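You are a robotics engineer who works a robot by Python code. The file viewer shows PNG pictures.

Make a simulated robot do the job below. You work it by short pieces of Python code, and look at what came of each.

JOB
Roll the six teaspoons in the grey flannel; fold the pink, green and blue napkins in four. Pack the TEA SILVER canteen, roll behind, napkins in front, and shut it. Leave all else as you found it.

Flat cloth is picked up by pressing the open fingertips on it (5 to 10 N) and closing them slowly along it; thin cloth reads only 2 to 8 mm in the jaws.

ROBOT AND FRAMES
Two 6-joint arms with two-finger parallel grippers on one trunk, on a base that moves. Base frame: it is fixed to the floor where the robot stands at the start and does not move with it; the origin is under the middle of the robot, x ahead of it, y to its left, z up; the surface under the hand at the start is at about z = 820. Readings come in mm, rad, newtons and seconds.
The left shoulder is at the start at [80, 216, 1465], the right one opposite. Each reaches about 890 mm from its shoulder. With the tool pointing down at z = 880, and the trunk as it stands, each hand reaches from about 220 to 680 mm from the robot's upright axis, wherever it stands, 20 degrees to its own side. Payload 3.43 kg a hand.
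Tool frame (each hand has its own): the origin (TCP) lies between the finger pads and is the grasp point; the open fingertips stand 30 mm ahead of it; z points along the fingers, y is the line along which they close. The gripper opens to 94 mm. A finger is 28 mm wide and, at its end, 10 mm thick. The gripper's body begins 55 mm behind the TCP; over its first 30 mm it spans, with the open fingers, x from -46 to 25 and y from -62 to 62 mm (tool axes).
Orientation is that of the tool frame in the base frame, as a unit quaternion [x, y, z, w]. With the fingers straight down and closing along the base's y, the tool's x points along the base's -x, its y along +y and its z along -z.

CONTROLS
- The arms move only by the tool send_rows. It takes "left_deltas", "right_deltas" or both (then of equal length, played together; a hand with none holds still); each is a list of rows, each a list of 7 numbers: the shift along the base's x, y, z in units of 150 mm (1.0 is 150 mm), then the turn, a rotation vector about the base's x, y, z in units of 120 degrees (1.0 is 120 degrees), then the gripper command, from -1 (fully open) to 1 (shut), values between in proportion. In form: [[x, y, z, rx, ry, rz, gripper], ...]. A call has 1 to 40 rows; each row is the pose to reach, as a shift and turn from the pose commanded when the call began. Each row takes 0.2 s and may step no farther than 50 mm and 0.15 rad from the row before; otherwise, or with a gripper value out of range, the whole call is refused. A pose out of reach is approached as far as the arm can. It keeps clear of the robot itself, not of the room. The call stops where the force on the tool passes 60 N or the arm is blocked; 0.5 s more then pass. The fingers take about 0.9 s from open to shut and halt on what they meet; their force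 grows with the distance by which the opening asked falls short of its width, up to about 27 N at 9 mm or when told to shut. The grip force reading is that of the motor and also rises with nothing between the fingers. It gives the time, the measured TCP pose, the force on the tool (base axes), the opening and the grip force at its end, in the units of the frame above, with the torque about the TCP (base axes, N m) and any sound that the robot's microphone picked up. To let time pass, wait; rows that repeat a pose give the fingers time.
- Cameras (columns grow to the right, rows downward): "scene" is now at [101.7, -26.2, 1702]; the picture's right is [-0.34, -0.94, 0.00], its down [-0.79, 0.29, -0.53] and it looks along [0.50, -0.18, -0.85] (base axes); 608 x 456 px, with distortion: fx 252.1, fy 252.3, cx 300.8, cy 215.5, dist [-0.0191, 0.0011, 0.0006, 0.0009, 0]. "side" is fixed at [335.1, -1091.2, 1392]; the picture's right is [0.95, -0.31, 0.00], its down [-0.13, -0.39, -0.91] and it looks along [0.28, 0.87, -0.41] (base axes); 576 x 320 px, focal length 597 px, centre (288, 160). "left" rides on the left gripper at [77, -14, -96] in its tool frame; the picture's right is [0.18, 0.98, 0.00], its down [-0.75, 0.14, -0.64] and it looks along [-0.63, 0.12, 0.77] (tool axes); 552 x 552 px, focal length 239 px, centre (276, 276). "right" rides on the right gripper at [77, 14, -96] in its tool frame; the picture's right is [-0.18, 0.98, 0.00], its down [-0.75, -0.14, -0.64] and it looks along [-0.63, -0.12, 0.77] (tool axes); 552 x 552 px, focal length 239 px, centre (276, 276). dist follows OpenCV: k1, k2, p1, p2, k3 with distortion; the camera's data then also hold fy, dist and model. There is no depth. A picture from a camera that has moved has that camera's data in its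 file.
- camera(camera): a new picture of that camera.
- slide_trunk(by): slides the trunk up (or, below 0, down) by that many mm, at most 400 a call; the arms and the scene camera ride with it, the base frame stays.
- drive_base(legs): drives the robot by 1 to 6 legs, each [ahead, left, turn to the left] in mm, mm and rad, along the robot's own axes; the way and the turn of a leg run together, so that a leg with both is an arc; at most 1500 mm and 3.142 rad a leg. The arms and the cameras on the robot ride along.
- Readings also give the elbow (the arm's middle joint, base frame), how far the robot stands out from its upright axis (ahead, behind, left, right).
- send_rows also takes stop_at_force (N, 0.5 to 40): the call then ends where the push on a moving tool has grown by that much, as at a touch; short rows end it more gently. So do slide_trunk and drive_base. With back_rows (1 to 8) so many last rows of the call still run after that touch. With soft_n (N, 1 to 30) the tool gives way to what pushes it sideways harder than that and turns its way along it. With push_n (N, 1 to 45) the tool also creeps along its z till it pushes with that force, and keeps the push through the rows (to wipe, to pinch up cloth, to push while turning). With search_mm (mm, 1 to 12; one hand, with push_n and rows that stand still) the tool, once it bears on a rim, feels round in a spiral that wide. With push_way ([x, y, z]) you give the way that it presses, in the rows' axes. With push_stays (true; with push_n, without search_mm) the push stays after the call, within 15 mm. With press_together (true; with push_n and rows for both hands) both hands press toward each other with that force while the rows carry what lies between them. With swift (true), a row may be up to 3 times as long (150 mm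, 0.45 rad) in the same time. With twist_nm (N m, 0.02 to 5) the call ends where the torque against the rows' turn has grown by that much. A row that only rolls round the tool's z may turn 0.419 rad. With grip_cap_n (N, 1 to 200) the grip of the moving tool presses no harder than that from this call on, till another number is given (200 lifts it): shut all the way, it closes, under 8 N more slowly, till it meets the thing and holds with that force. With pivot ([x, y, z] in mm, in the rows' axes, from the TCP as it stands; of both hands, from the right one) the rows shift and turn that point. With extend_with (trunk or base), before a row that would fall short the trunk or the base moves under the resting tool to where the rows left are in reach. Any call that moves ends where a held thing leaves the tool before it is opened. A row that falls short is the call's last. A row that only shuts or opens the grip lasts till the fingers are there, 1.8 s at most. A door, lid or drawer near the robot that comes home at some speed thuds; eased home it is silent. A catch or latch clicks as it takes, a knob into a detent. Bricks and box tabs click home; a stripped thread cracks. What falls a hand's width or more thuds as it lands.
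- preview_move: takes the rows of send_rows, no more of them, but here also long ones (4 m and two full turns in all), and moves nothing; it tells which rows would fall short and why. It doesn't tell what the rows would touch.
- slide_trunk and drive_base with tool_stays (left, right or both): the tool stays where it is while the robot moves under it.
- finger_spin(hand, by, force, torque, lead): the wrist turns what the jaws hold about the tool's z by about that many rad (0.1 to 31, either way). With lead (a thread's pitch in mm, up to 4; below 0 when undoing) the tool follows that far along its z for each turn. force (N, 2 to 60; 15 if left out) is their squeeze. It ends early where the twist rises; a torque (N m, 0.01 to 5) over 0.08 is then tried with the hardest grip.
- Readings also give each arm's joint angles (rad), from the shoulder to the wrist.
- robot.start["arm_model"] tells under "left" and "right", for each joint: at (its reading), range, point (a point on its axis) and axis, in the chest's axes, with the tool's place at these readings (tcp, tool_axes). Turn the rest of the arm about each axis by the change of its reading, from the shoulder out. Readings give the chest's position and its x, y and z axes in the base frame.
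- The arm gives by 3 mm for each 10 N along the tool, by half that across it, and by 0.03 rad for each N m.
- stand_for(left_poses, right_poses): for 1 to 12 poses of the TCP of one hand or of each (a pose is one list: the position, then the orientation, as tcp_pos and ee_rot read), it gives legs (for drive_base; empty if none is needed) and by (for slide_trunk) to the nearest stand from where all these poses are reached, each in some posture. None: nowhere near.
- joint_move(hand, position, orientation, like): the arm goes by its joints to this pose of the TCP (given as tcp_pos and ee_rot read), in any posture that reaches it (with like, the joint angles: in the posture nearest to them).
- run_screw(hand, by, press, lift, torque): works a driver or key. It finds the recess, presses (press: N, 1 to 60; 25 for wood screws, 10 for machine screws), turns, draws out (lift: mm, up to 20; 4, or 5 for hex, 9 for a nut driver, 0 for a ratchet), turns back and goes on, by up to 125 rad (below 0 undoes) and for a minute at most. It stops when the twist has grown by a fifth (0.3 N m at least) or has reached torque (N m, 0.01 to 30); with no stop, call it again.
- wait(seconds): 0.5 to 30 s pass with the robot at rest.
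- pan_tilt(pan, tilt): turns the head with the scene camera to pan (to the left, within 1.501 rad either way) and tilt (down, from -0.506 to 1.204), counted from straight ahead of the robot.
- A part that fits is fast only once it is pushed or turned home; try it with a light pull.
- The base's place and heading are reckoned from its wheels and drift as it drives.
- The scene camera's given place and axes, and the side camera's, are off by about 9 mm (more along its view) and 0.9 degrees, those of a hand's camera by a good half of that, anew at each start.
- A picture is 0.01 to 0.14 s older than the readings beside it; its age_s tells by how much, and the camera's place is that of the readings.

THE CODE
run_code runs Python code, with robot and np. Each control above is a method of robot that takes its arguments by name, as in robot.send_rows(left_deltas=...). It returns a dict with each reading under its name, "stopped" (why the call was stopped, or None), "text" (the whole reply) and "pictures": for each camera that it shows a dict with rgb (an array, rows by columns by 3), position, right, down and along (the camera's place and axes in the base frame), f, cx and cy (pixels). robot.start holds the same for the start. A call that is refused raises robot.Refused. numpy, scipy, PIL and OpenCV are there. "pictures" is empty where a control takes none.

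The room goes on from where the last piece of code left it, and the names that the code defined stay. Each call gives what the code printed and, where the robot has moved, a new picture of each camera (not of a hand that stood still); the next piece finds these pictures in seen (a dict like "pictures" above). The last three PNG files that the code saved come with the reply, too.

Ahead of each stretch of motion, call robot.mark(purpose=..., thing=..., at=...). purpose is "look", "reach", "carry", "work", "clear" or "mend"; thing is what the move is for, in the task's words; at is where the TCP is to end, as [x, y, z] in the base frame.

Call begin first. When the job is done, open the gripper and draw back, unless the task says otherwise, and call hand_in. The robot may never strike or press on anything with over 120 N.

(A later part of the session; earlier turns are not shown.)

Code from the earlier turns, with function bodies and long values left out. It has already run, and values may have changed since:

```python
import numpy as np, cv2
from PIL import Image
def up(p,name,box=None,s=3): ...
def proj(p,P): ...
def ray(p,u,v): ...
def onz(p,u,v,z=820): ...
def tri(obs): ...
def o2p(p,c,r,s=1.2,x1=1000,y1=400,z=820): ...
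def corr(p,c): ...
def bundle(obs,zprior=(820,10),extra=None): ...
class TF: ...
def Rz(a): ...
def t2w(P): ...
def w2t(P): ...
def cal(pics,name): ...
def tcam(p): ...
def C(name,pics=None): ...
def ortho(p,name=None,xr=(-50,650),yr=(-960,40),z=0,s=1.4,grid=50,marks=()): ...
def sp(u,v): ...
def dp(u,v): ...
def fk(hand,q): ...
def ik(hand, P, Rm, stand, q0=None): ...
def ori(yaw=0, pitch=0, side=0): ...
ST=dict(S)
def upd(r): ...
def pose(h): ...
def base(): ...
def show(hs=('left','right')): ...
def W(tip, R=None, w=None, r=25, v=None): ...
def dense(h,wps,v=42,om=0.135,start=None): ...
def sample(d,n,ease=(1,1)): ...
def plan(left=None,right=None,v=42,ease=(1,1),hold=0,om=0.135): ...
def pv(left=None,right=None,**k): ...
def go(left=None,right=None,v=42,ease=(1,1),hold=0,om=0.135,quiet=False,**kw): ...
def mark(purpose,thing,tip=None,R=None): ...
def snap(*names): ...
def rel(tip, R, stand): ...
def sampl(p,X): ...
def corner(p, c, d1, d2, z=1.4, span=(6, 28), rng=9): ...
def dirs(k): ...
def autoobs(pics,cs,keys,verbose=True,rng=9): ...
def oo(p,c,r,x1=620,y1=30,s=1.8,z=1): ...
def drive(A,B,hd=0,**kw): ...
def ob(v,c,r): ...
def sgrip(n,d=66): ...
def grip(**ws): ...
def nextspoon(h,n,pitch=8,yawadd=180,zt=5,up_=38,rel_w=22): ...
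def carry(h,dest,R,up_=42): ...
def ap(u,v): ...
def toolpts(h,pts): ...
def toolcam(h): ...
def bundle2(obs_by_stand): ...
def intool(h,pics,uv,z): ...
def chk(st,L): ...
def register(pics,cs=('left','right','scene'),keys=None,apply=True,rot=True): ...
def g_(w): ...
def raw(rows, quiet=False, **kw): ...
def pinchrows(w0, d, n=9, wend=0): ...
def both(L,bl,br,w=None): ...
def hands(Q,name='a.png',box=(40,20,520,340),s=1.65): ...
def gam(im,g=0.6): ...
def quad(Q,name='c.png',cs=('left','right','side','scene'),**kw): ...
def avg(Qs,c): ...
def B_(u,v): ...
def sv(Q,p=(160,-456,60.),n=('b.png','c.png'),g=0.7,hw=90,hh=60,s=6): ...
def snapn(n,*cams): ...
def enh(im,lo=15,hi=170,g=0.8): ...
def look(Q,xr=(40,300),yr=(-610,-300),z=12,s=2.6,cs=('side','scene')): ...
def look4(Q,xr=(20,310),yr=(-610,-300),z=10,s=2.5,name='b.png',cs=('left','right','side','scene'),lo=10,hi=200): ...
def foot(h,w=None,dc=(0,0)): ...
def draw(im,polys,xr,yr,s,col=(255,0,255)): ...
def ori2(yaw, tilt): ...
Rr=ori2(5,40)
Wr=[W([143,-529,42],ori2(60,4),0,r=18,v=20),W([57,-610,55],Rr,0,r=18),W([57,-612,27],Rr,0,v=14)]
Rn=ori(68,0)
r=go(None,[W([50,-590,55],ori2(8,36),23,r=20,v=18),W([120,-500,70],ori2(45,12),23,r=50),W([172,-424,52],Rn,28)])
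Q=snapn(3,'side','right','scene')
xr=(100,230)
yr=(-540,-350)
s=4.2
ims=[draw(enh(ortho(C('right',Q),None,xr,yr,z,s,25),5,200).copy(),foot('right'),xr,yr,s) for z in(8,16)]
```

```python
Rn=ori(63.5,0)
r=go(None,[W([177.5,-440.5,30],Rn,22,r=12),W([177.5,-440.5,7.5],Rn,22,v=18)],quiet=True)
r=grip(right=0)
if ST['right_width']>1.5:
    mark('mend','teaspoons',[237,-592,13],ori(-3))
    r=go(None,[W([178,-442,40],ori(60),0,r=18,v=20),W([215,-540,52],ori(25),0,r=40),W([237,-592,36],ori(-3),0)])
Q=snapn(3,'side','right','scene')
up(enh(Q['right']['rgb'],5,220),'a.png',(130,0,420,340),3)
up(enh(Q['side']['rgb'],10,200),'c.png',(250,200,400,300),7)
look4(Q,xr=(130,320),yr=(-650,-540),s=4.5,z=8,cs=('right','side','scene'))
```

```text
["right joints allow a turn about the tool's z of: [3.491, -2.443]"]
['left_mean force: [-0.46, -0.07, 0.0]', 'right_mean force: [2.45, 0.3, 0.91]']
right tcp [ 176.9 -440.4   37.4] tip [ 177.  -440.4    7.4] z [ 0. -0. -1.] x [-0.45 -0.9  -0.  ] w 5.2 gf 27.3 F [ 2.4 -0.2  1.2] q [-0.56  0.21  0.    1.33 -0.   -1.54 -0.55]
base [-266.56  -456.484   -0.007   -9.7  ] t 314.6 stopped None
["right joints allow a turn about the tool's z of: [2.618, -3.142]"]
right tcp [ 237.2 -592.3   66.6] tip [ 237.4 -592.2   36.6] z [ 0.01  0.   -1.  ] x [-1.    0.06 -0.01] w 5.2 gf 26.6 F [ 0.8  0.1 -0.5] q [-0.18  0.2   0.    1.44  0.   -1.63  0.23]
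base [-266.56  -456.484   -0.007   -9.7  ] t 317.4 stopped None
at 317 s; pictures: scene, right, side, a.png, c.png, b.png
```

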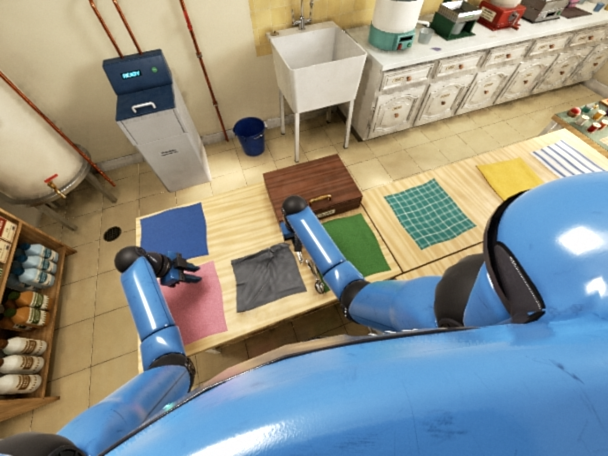

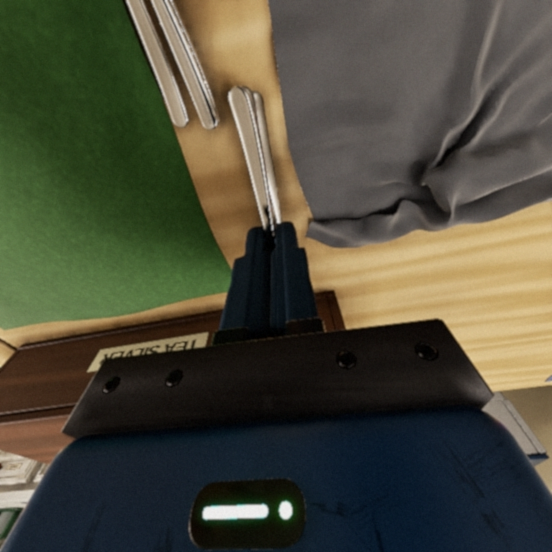

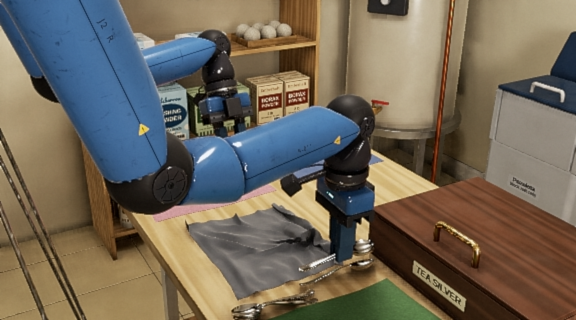

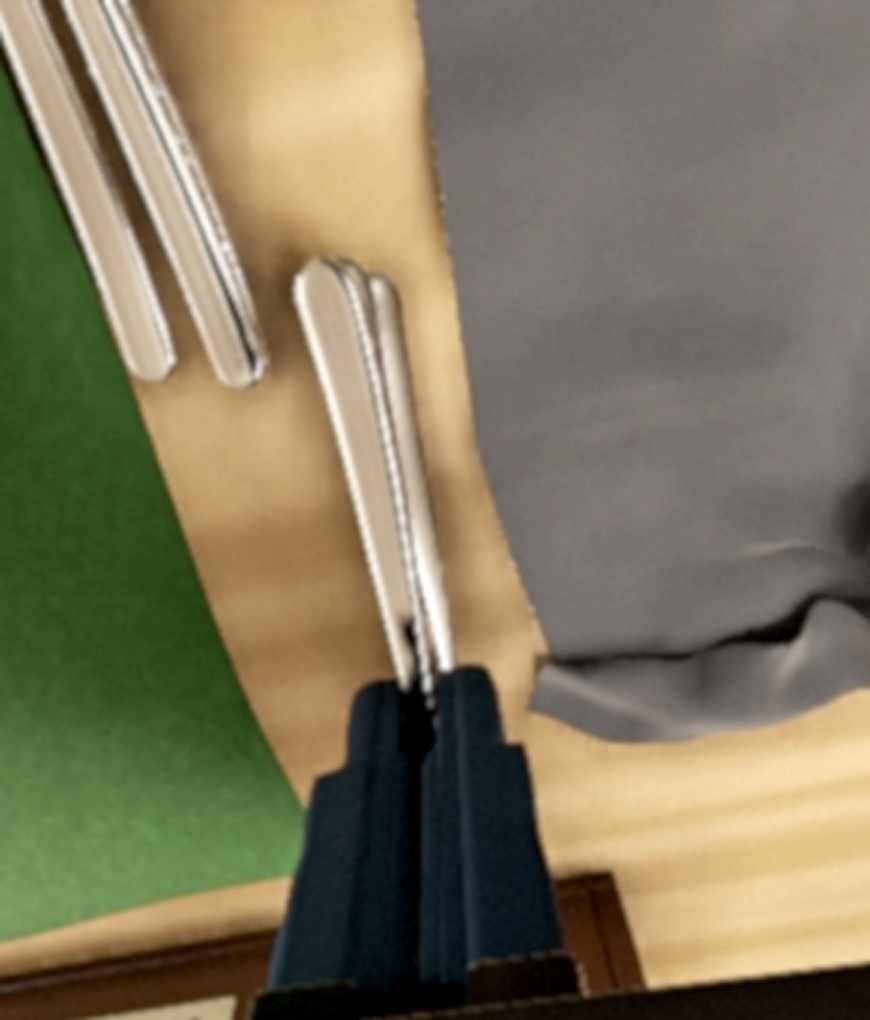

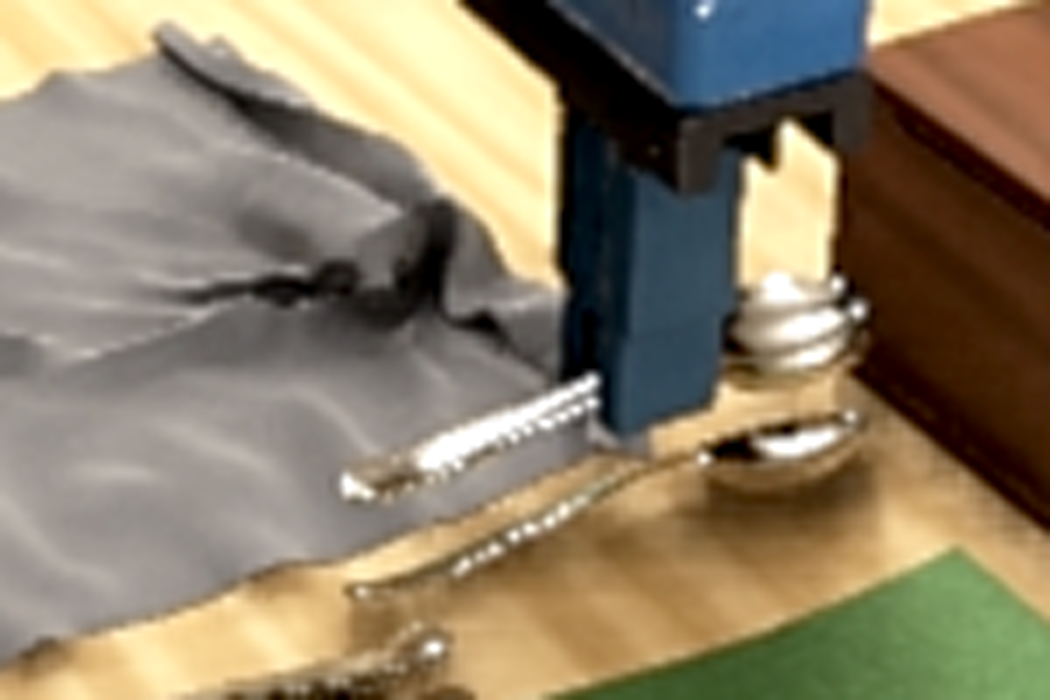

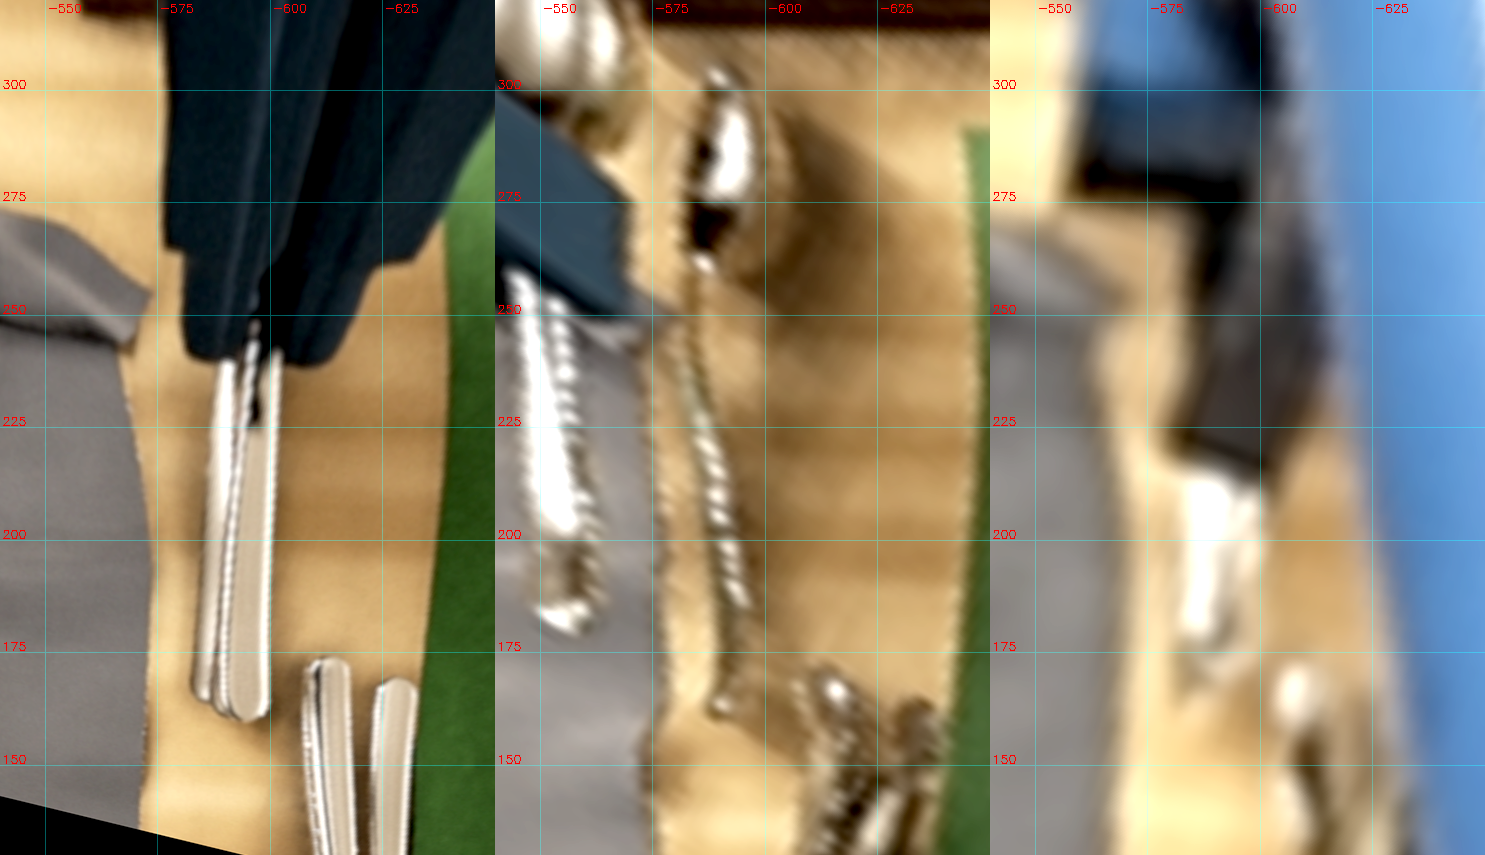

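```python
r=go(None,[W([237,-590.5,15.5],ori(-3),0)],v=10,quiet=True)
r=grip(right=16)
mark('mend','grey flannel',[250,-500,70],ori(90))
Wl=[W([215,-330,70],ori(-90,0,-5),26)]
Wr=[W([237,-590,55],ori(3),18,r=20,v=25),W([215,-500,70],ori(90),26)]
r=go(Wl,Wr)
Q=snapn(4,'side','right','scene','left')
look4(Q,xr=(170,310),yr=(-620,-310),s=2.6,z=10)
up(enh(Q['right']['rgb'],5,170),'a.png',(130,20,330,320),4)
up(enh(Q['left']['rgb'],5,170),'c.png',(230,100,450,330),4)
```

```text
["right joints allow a turn about the tool's z of: [2.618, -3.142]"]
['left_mean force: [-0.5, -0.06, -0.04]', 'right_mean force: [0.64, 0.27, 0.16]']
right tcp [ 237.5 -590.    44.9] tip [ 237.4 -590.1   14.9] z [-0. -0. -1.] x [-1.    0.05  0.  ] w 16.4 gf 0.1 F [0.6 0.2 0.1] q [-0.19  0.22  0.    1.35 -0.   -1.57  0.24]
base [-266.56  -456.484   -0.007   -9.7  ] t 319.5 stopped None
["left joints allow a turn about the tool's z of: [1.571, -4.363]", "right joints allow a turn about the tool's z of: [4.189, -1.745]"]
left tcp [ 215.2 -327.8   99.6] tip [ 215.1 -330.4   69.7] z [-0.   -0.09 -1.  ] x [-0.    1.   -0.09] w 26.0 gf 0.1 F [ 0.2 -0.  -0.1] q [-0.18  0.14  0.    1.61  0.09 -1.74 -1.38]
right tcp [ 214.2 -500.3  100.4] tip [ 214.  -500.4   70.4] z [-0.01 -0.   -1.  ] x [ 0. -1.  0.] w 25.2 gf 0.0 F [ 0.6 -0.4 -0.8] q [-0.4   0.22  0.    1.52  0.   -1.74 -1.18]
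base [-266.56  -456.484   -0.007   -9.7  ] t 323.0 stopped None
at 323 s; pictures: scene, right, left, side, b.png, a.png, c.png
```

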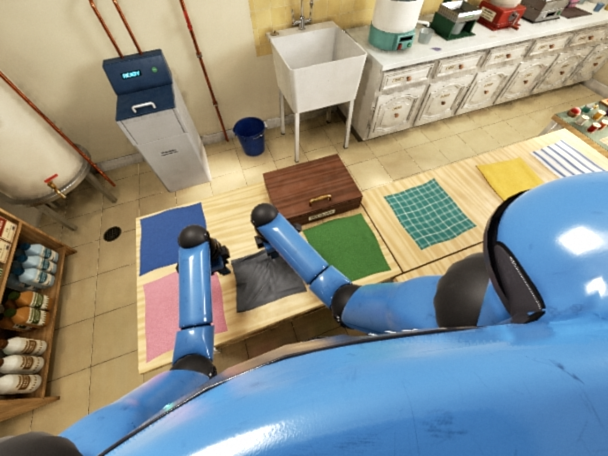

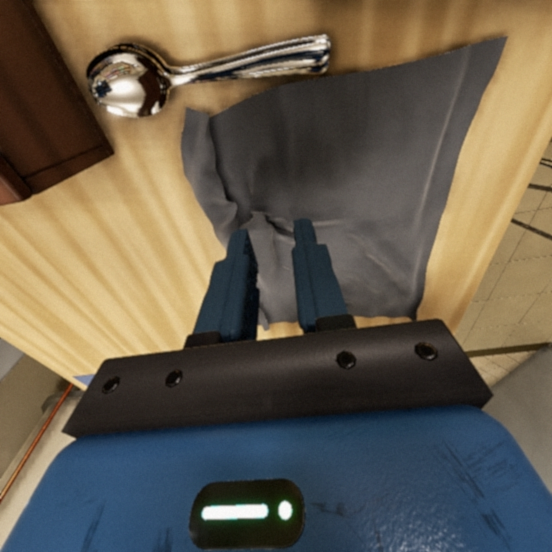

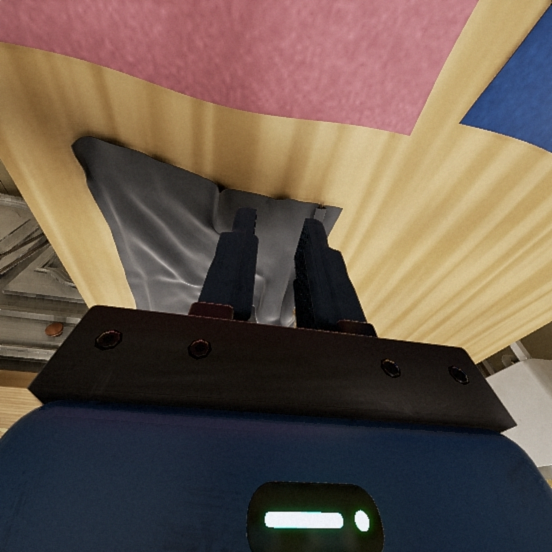

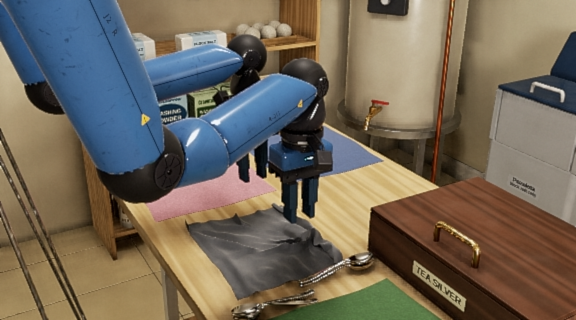

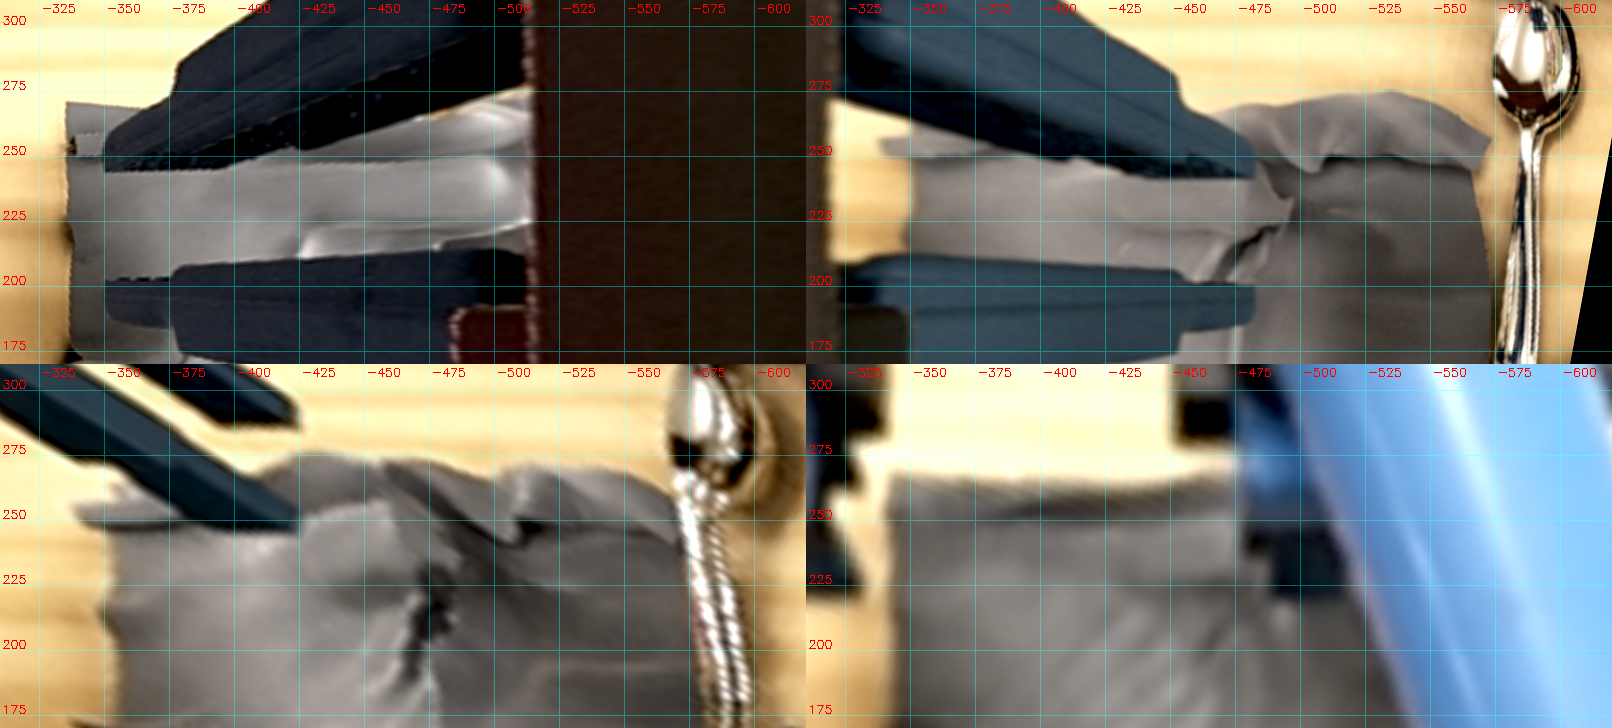

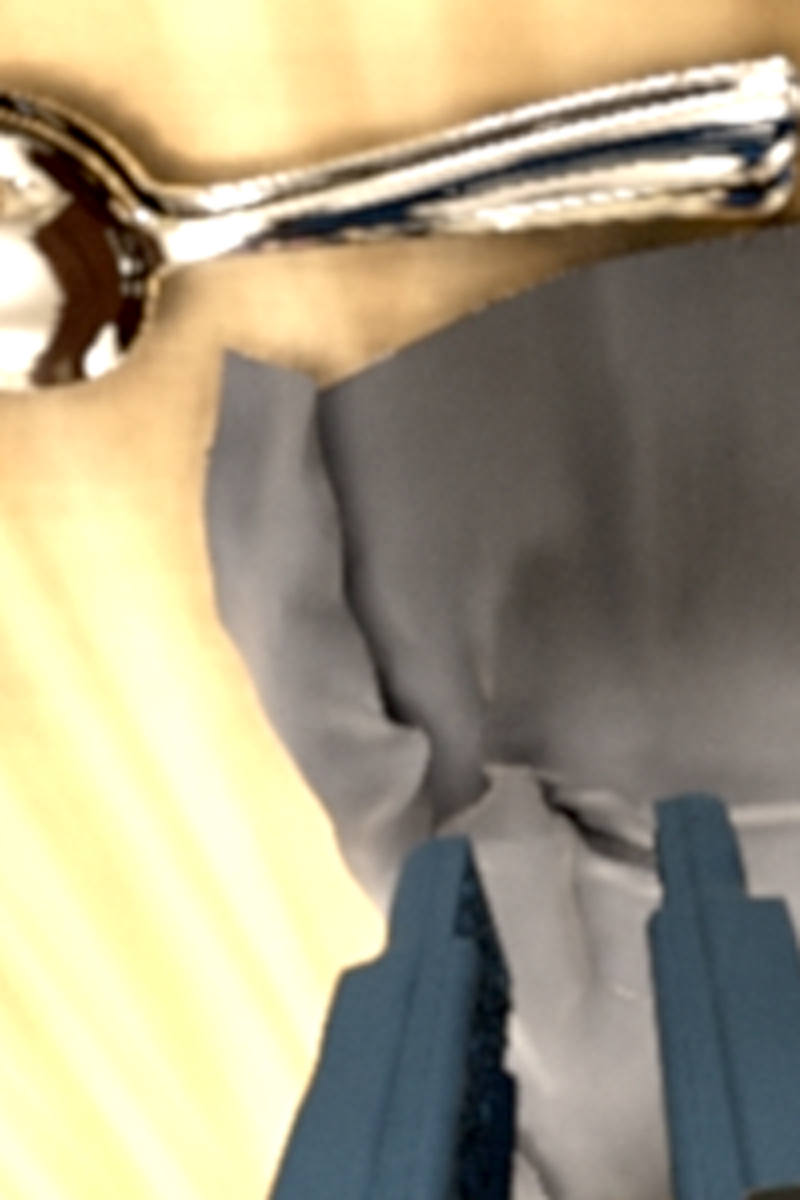

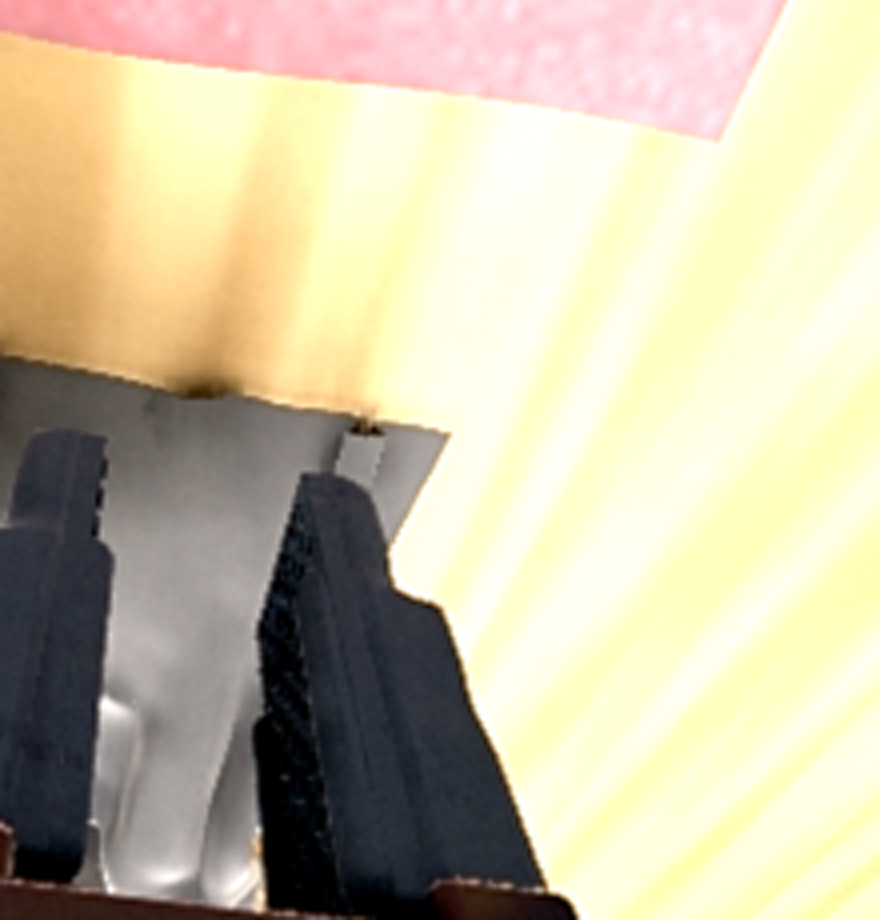

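```python
Rl=ori(-90);Rr=ori(90)
mark('mend','grey flannel',[258,-551,3.5],Rr)
r=go([W([253,-353,35],Rl,26,r=15),W([253,-353,3.8],Rl,26,v=18)],[W([259,-551,35],Rr,36,r=15),W([259,-551,3.8],Rr,36,v=18)],quiet=True)
r=grip(left=0,right=0)
r=go([W([250,-345,20],Rl,0,r=12),W([235,-324,50],Rl,0)],[W([255,-550,20],Rr,0,r=12),W([235,-550,50],Rr,0)],v=18)
Q=snapn(2,'side','right','scene','left')
look(Q,xr=(40,320),yr=(-620,-290),z=10,s=2.4)
up(enh(Q['side']['rgb'],10,170),'c.png',(175,170,375,310),6)
```

```text
["left joints allow a turn about the tool's z of: [1.571, -4.189]", "right joints allow a turn about the tool's z of: [4.189, -1.571]"]
['left_mean force: [-0.11, -0.72, 1.47]', 'right_mean force: [0.79, 0.26, 0.41]']
left tcp [ 253.2 -352.3   34.1] tip [ 253.2 -352.3    4.1] z [ 0. -0. -1.] x [ 0.  1. -0.] w 2.1 gf 27.1 F [-0.5 -0.4  1.6] q [-0.25  0.29  0.    1.21  0.   -1.5  -1.32]
right tcp [ 259.5 -550.7   33.6] tip [ 259.7 -550.6    3.6] z [ 0.  0. -1.] x [ 0. -1. -0.] w 2.3 gf 27.4 F [0.7 0.  0.6] q [-0.26  0.31  0.    1.18  0.   -1.48 -1.32]
base [-266.56  -456.484   -0.007   -9.7  ] t 325.6 stopped None
["left joints allow a turn about the tool's z of: [1.571, -4.363]", "right joints allow a turn about the tool's z of: [4.189, -1.571]"]
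left tcp [ 234.5 -324.9   80.1] tip [ 234.5 -325.1   50.1] z [ 0.   -0.01 -1.  ] x [ 0.    1.   -0.01] w 2.1 gf 27.2 F [ 0.6 -4.1 -1.1] q [-0.2   0.2   0.    1.48  0.   -1.68 -1.37]
right tcp [ 234.9 -549.4   80.3] tip [ 234.8 -549.2   50.3] z [-0.  0. -1.] x [-0. -1. -0.] w 2.3 gf 27.4 F [ 2.4  4.6 -1.2] q [-0.28  0.23  0.    1.44  0.   -1.67 -1.29]
base [-266.56  -456.484   -0.007   -9.7  ] t 327.0 stopped None
at 327 s; pictures: scene, right, left, side, b.png, c.png
```

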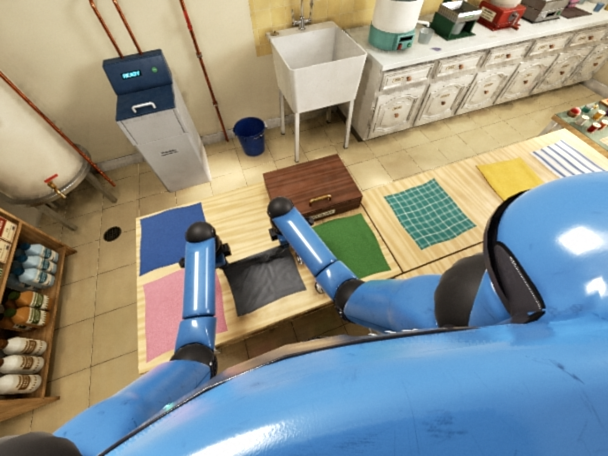

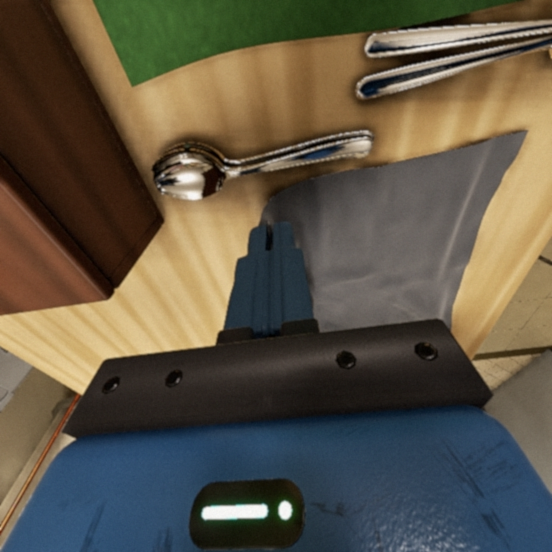

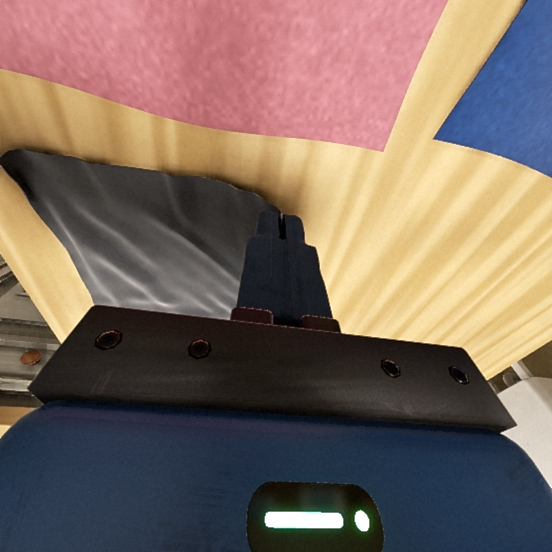

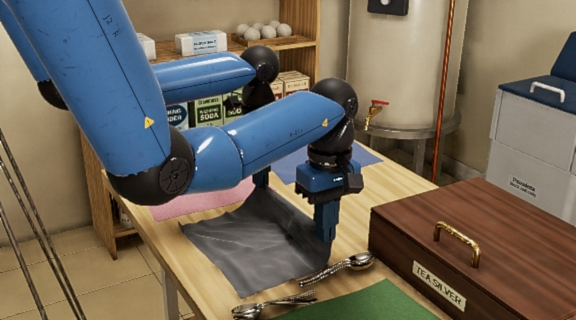

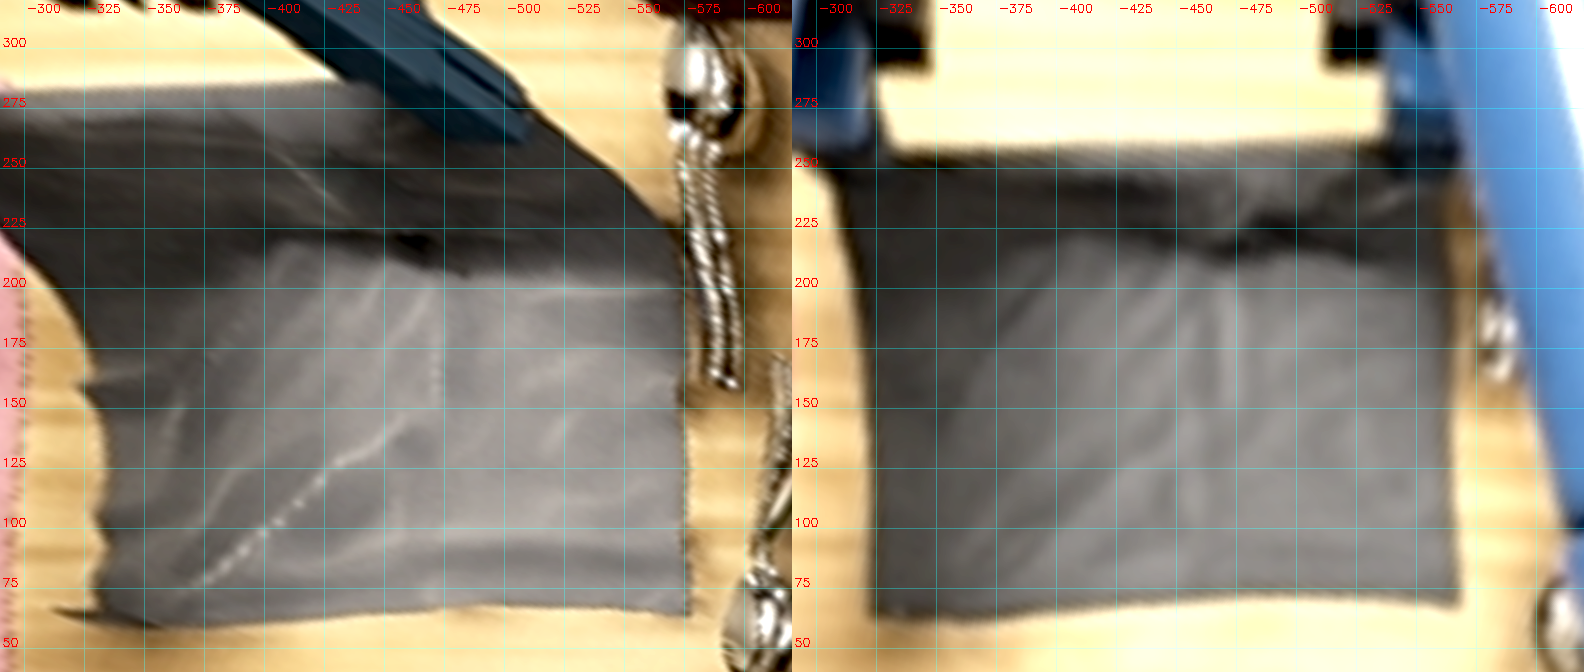

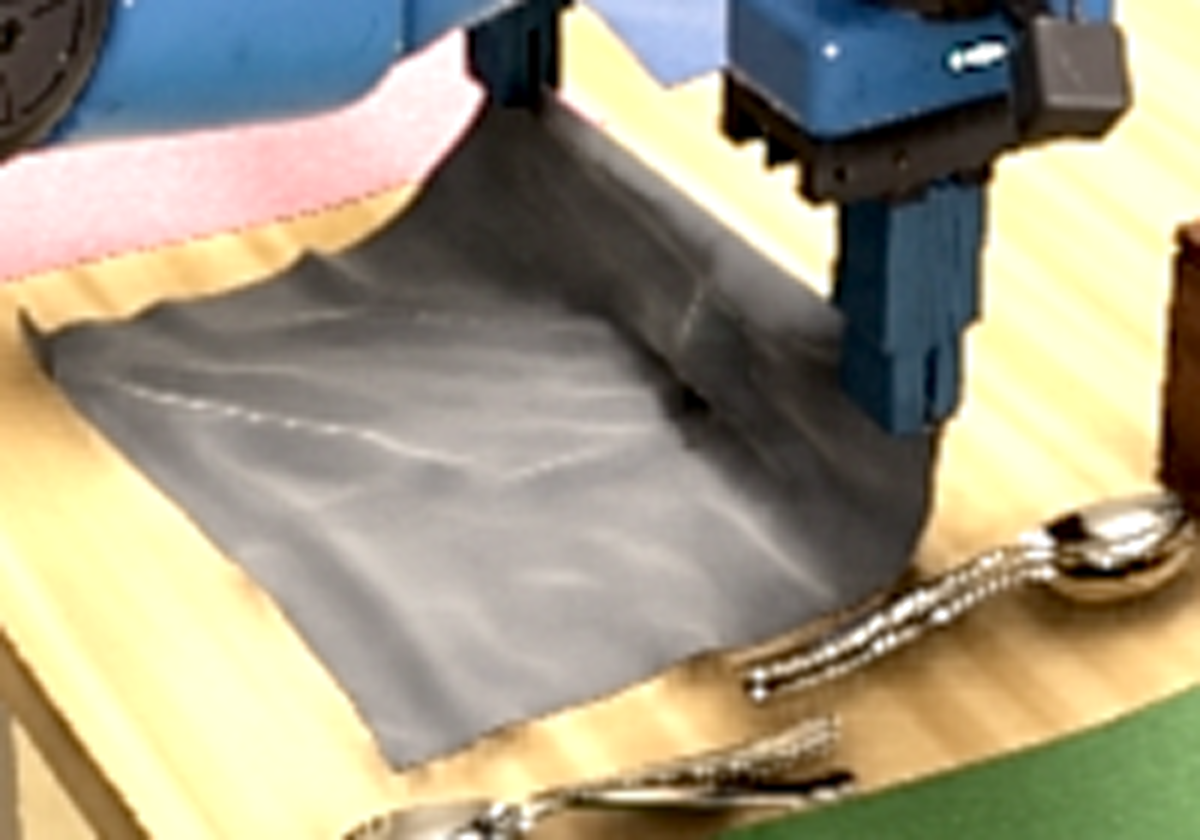

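```python
mark('mend','grey flannel',[110,-548,215],ori(90,32))
L,R_=both([(190,140,14,40,35),(110,215,32,0,35)],-322,-548,0)
r=pv(L,R_)
if 'every row' in r['text']:
    r=go(L,R_)
    Q=snapn(2,'side','right','scene','left')
    up(enh(Q['side']['rgb'],10,170),'c.png',(130,80,375,320),4.5)
    up(enh(Q['scene']['rgb'],10,170),'b.png',(190,200,350,340),6)
```

```text
8 rows: every row is in reach
["left joints allow a turn about the tool's z of: [1.745, -4.189]", "right joints allow a turn about the tool's z of: [4.014, -1.92]"]
left tcp [  94.4 -321.9  241.2] tip [ 110.2 -321.9  215.7] z [ 0.52 -0.   -0.85] x [0. 1. 0.] w 2.1 gf 27.3 F [-0.2 -5.4 -0.2] q [-0.45 -0.38  0.    2.49 -0.23 -1.6  -1.18]
right tcp [  93.7 -547.9  240.9] tip [ 109.7 -548.   215.5] z [ 0.53 -0.   -0.85] x [-0. -1.  0.] w 2.3 gf 26.5 F [2.1 3.4 0. ] q [-0.62 -0.32  0.    2.45 -0.31 -1.65 -1.05]
base [-266.56  -456.484   -0.007   -9.7  ] t 329.2 stopped None
at 330 s; pictures: scene, right, left, side, c.png, b.png
```

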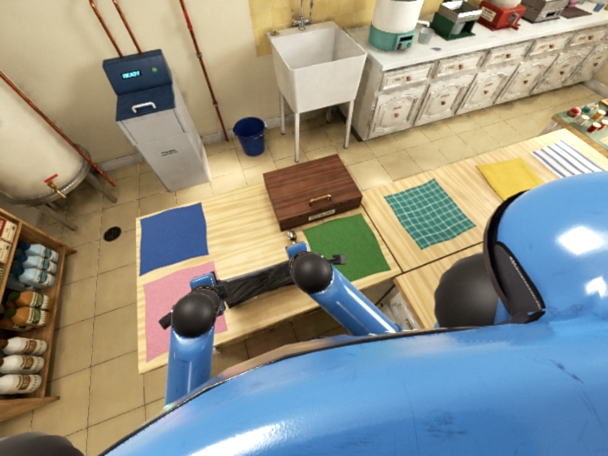

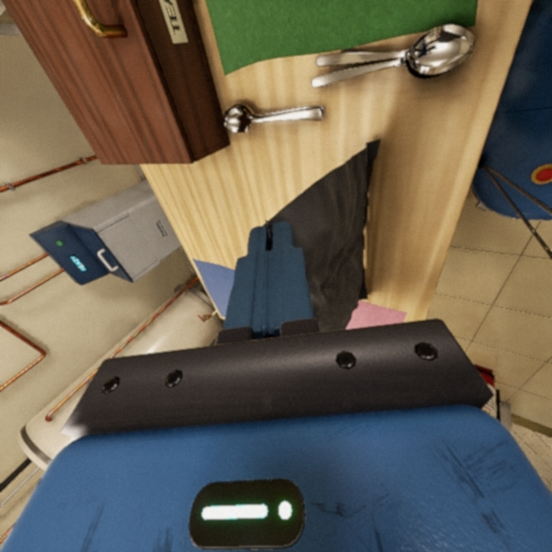

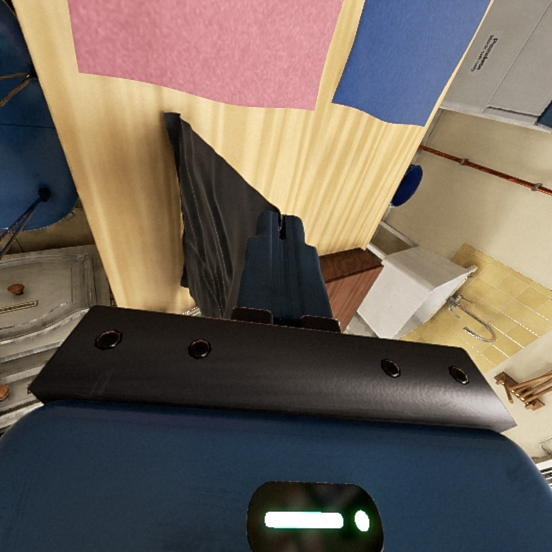

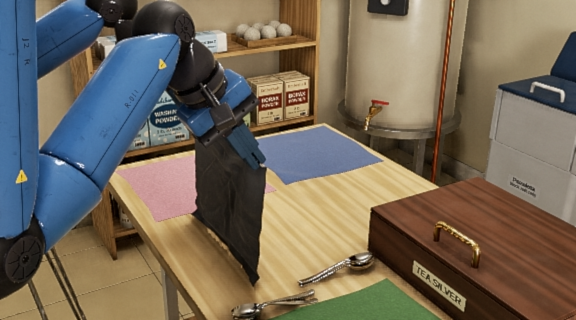

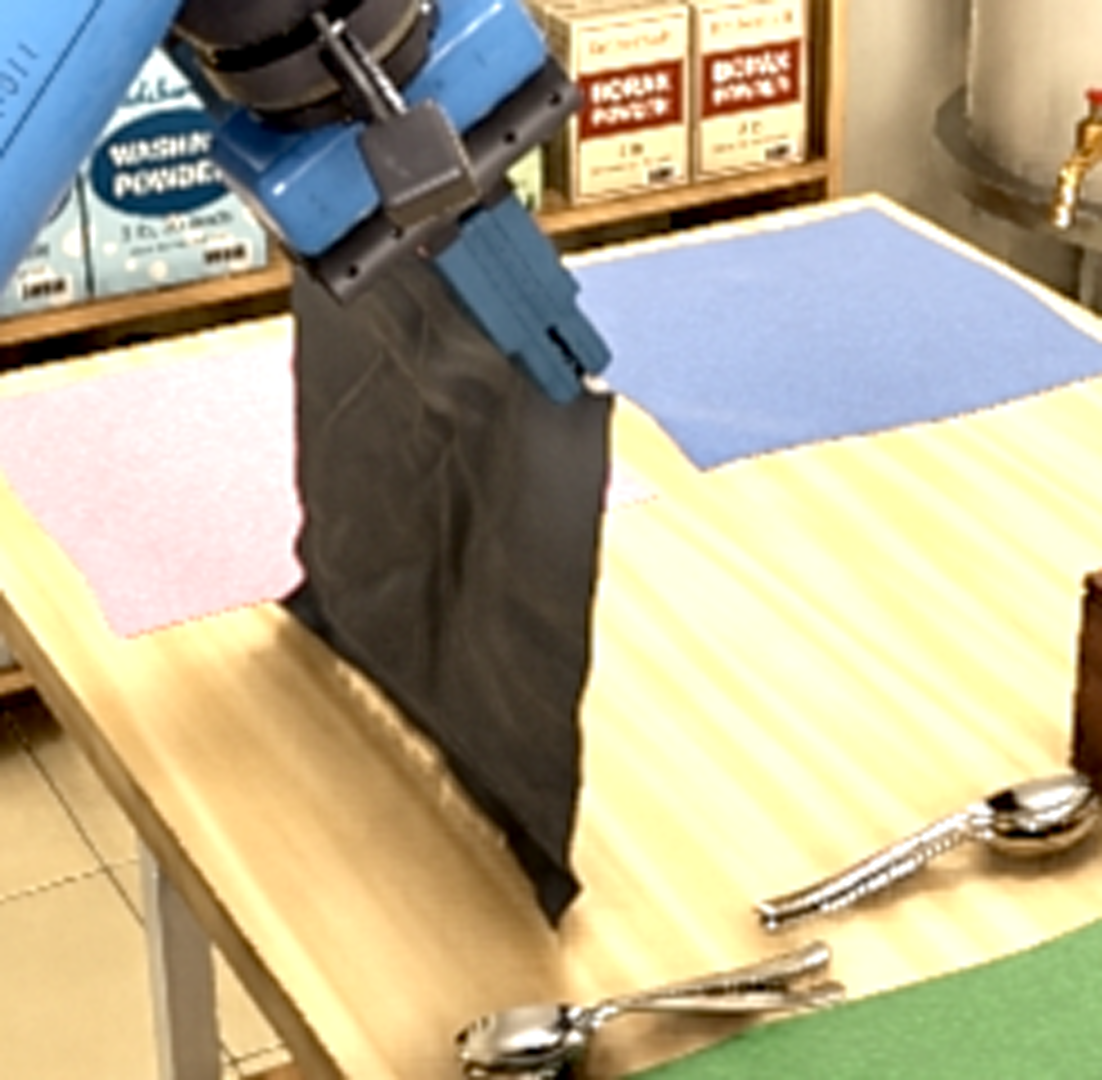

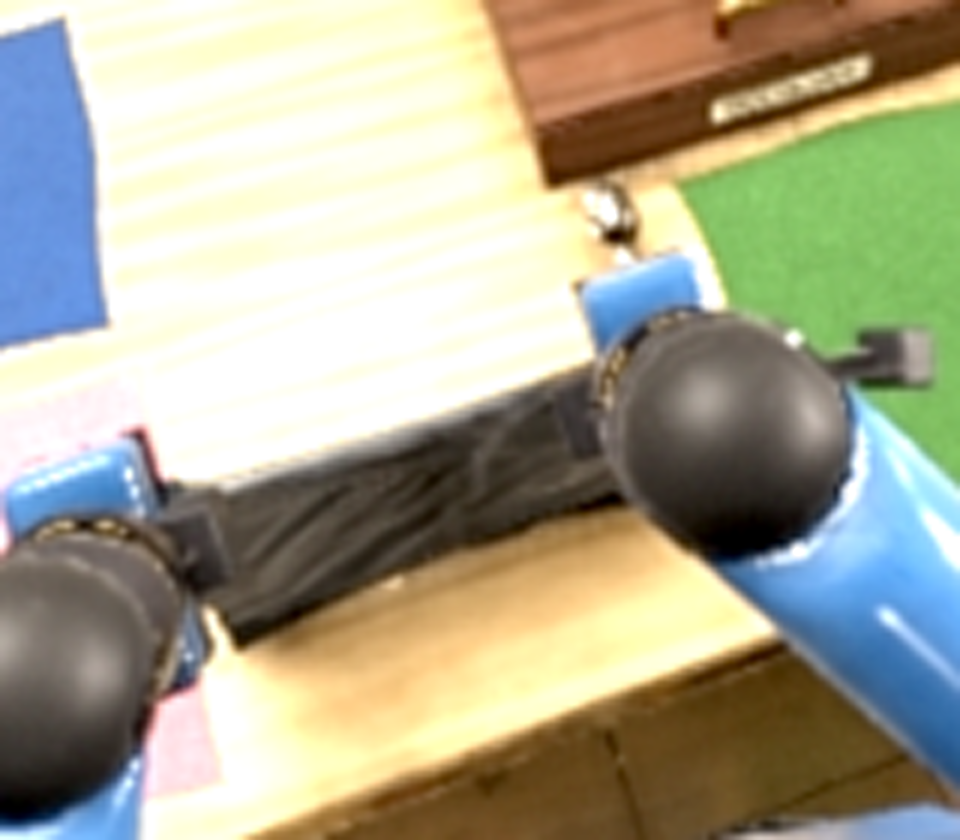

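```python
mark('mend','grey flannel',[285,-541,6],ori(90))
L,R_=both([(100,195,32,15,20),(200,75,14,60,35),(250,22,3,20,25),(285,6,0,0,16)],-316,-541,0)
r=pv(L,R_)
if 'every row' in r['text']:
    r=go(L,R_)
    Q=snapn(2,'side','right','scene','left')
    look(Q,xr=(40,320),yr=(-620,-270),z=3,s=2.3)
    up(enh(Q['side']['rgb'],10,170),'c.png',(175,180,375,315),6)
```

```text
13 rows: every row is in reach
["left joints allow a turn about the tool's z of: [1.571, -4.363]", "right joints allow a turn about the tool's z of: [4.189, -1.571]"]
left tcp [ 285.  -316.1   35.3] tip [ 285.2 -315.9    5.3] z [ 0.01  0.   -1.  ] x [-0.  1.  0.] w 2.1 gf 27.0 F [-0.6 -3.4  2.1] q [-0.17  0.36  0.    1.11 -0.01 -1.46 -1.4 ]
right tcp [ 285.6 -540.9   36. ] tip [ 285.7 -540.9    6. ] z [ 0. -0. -1.] x [ 0.01 -1.    0.  ] w 2.3 gf 27.1 F [-0.4  4.   0. ] q [-0.27  0.4   0.    1.04 -0.   -1.44 -1.31]
base [-266.56  -456.484   -0.007   -9.7  ] t 332.8 stopped None
at 333 s; pictures: scene, right, left, side, b.png, c.png
```

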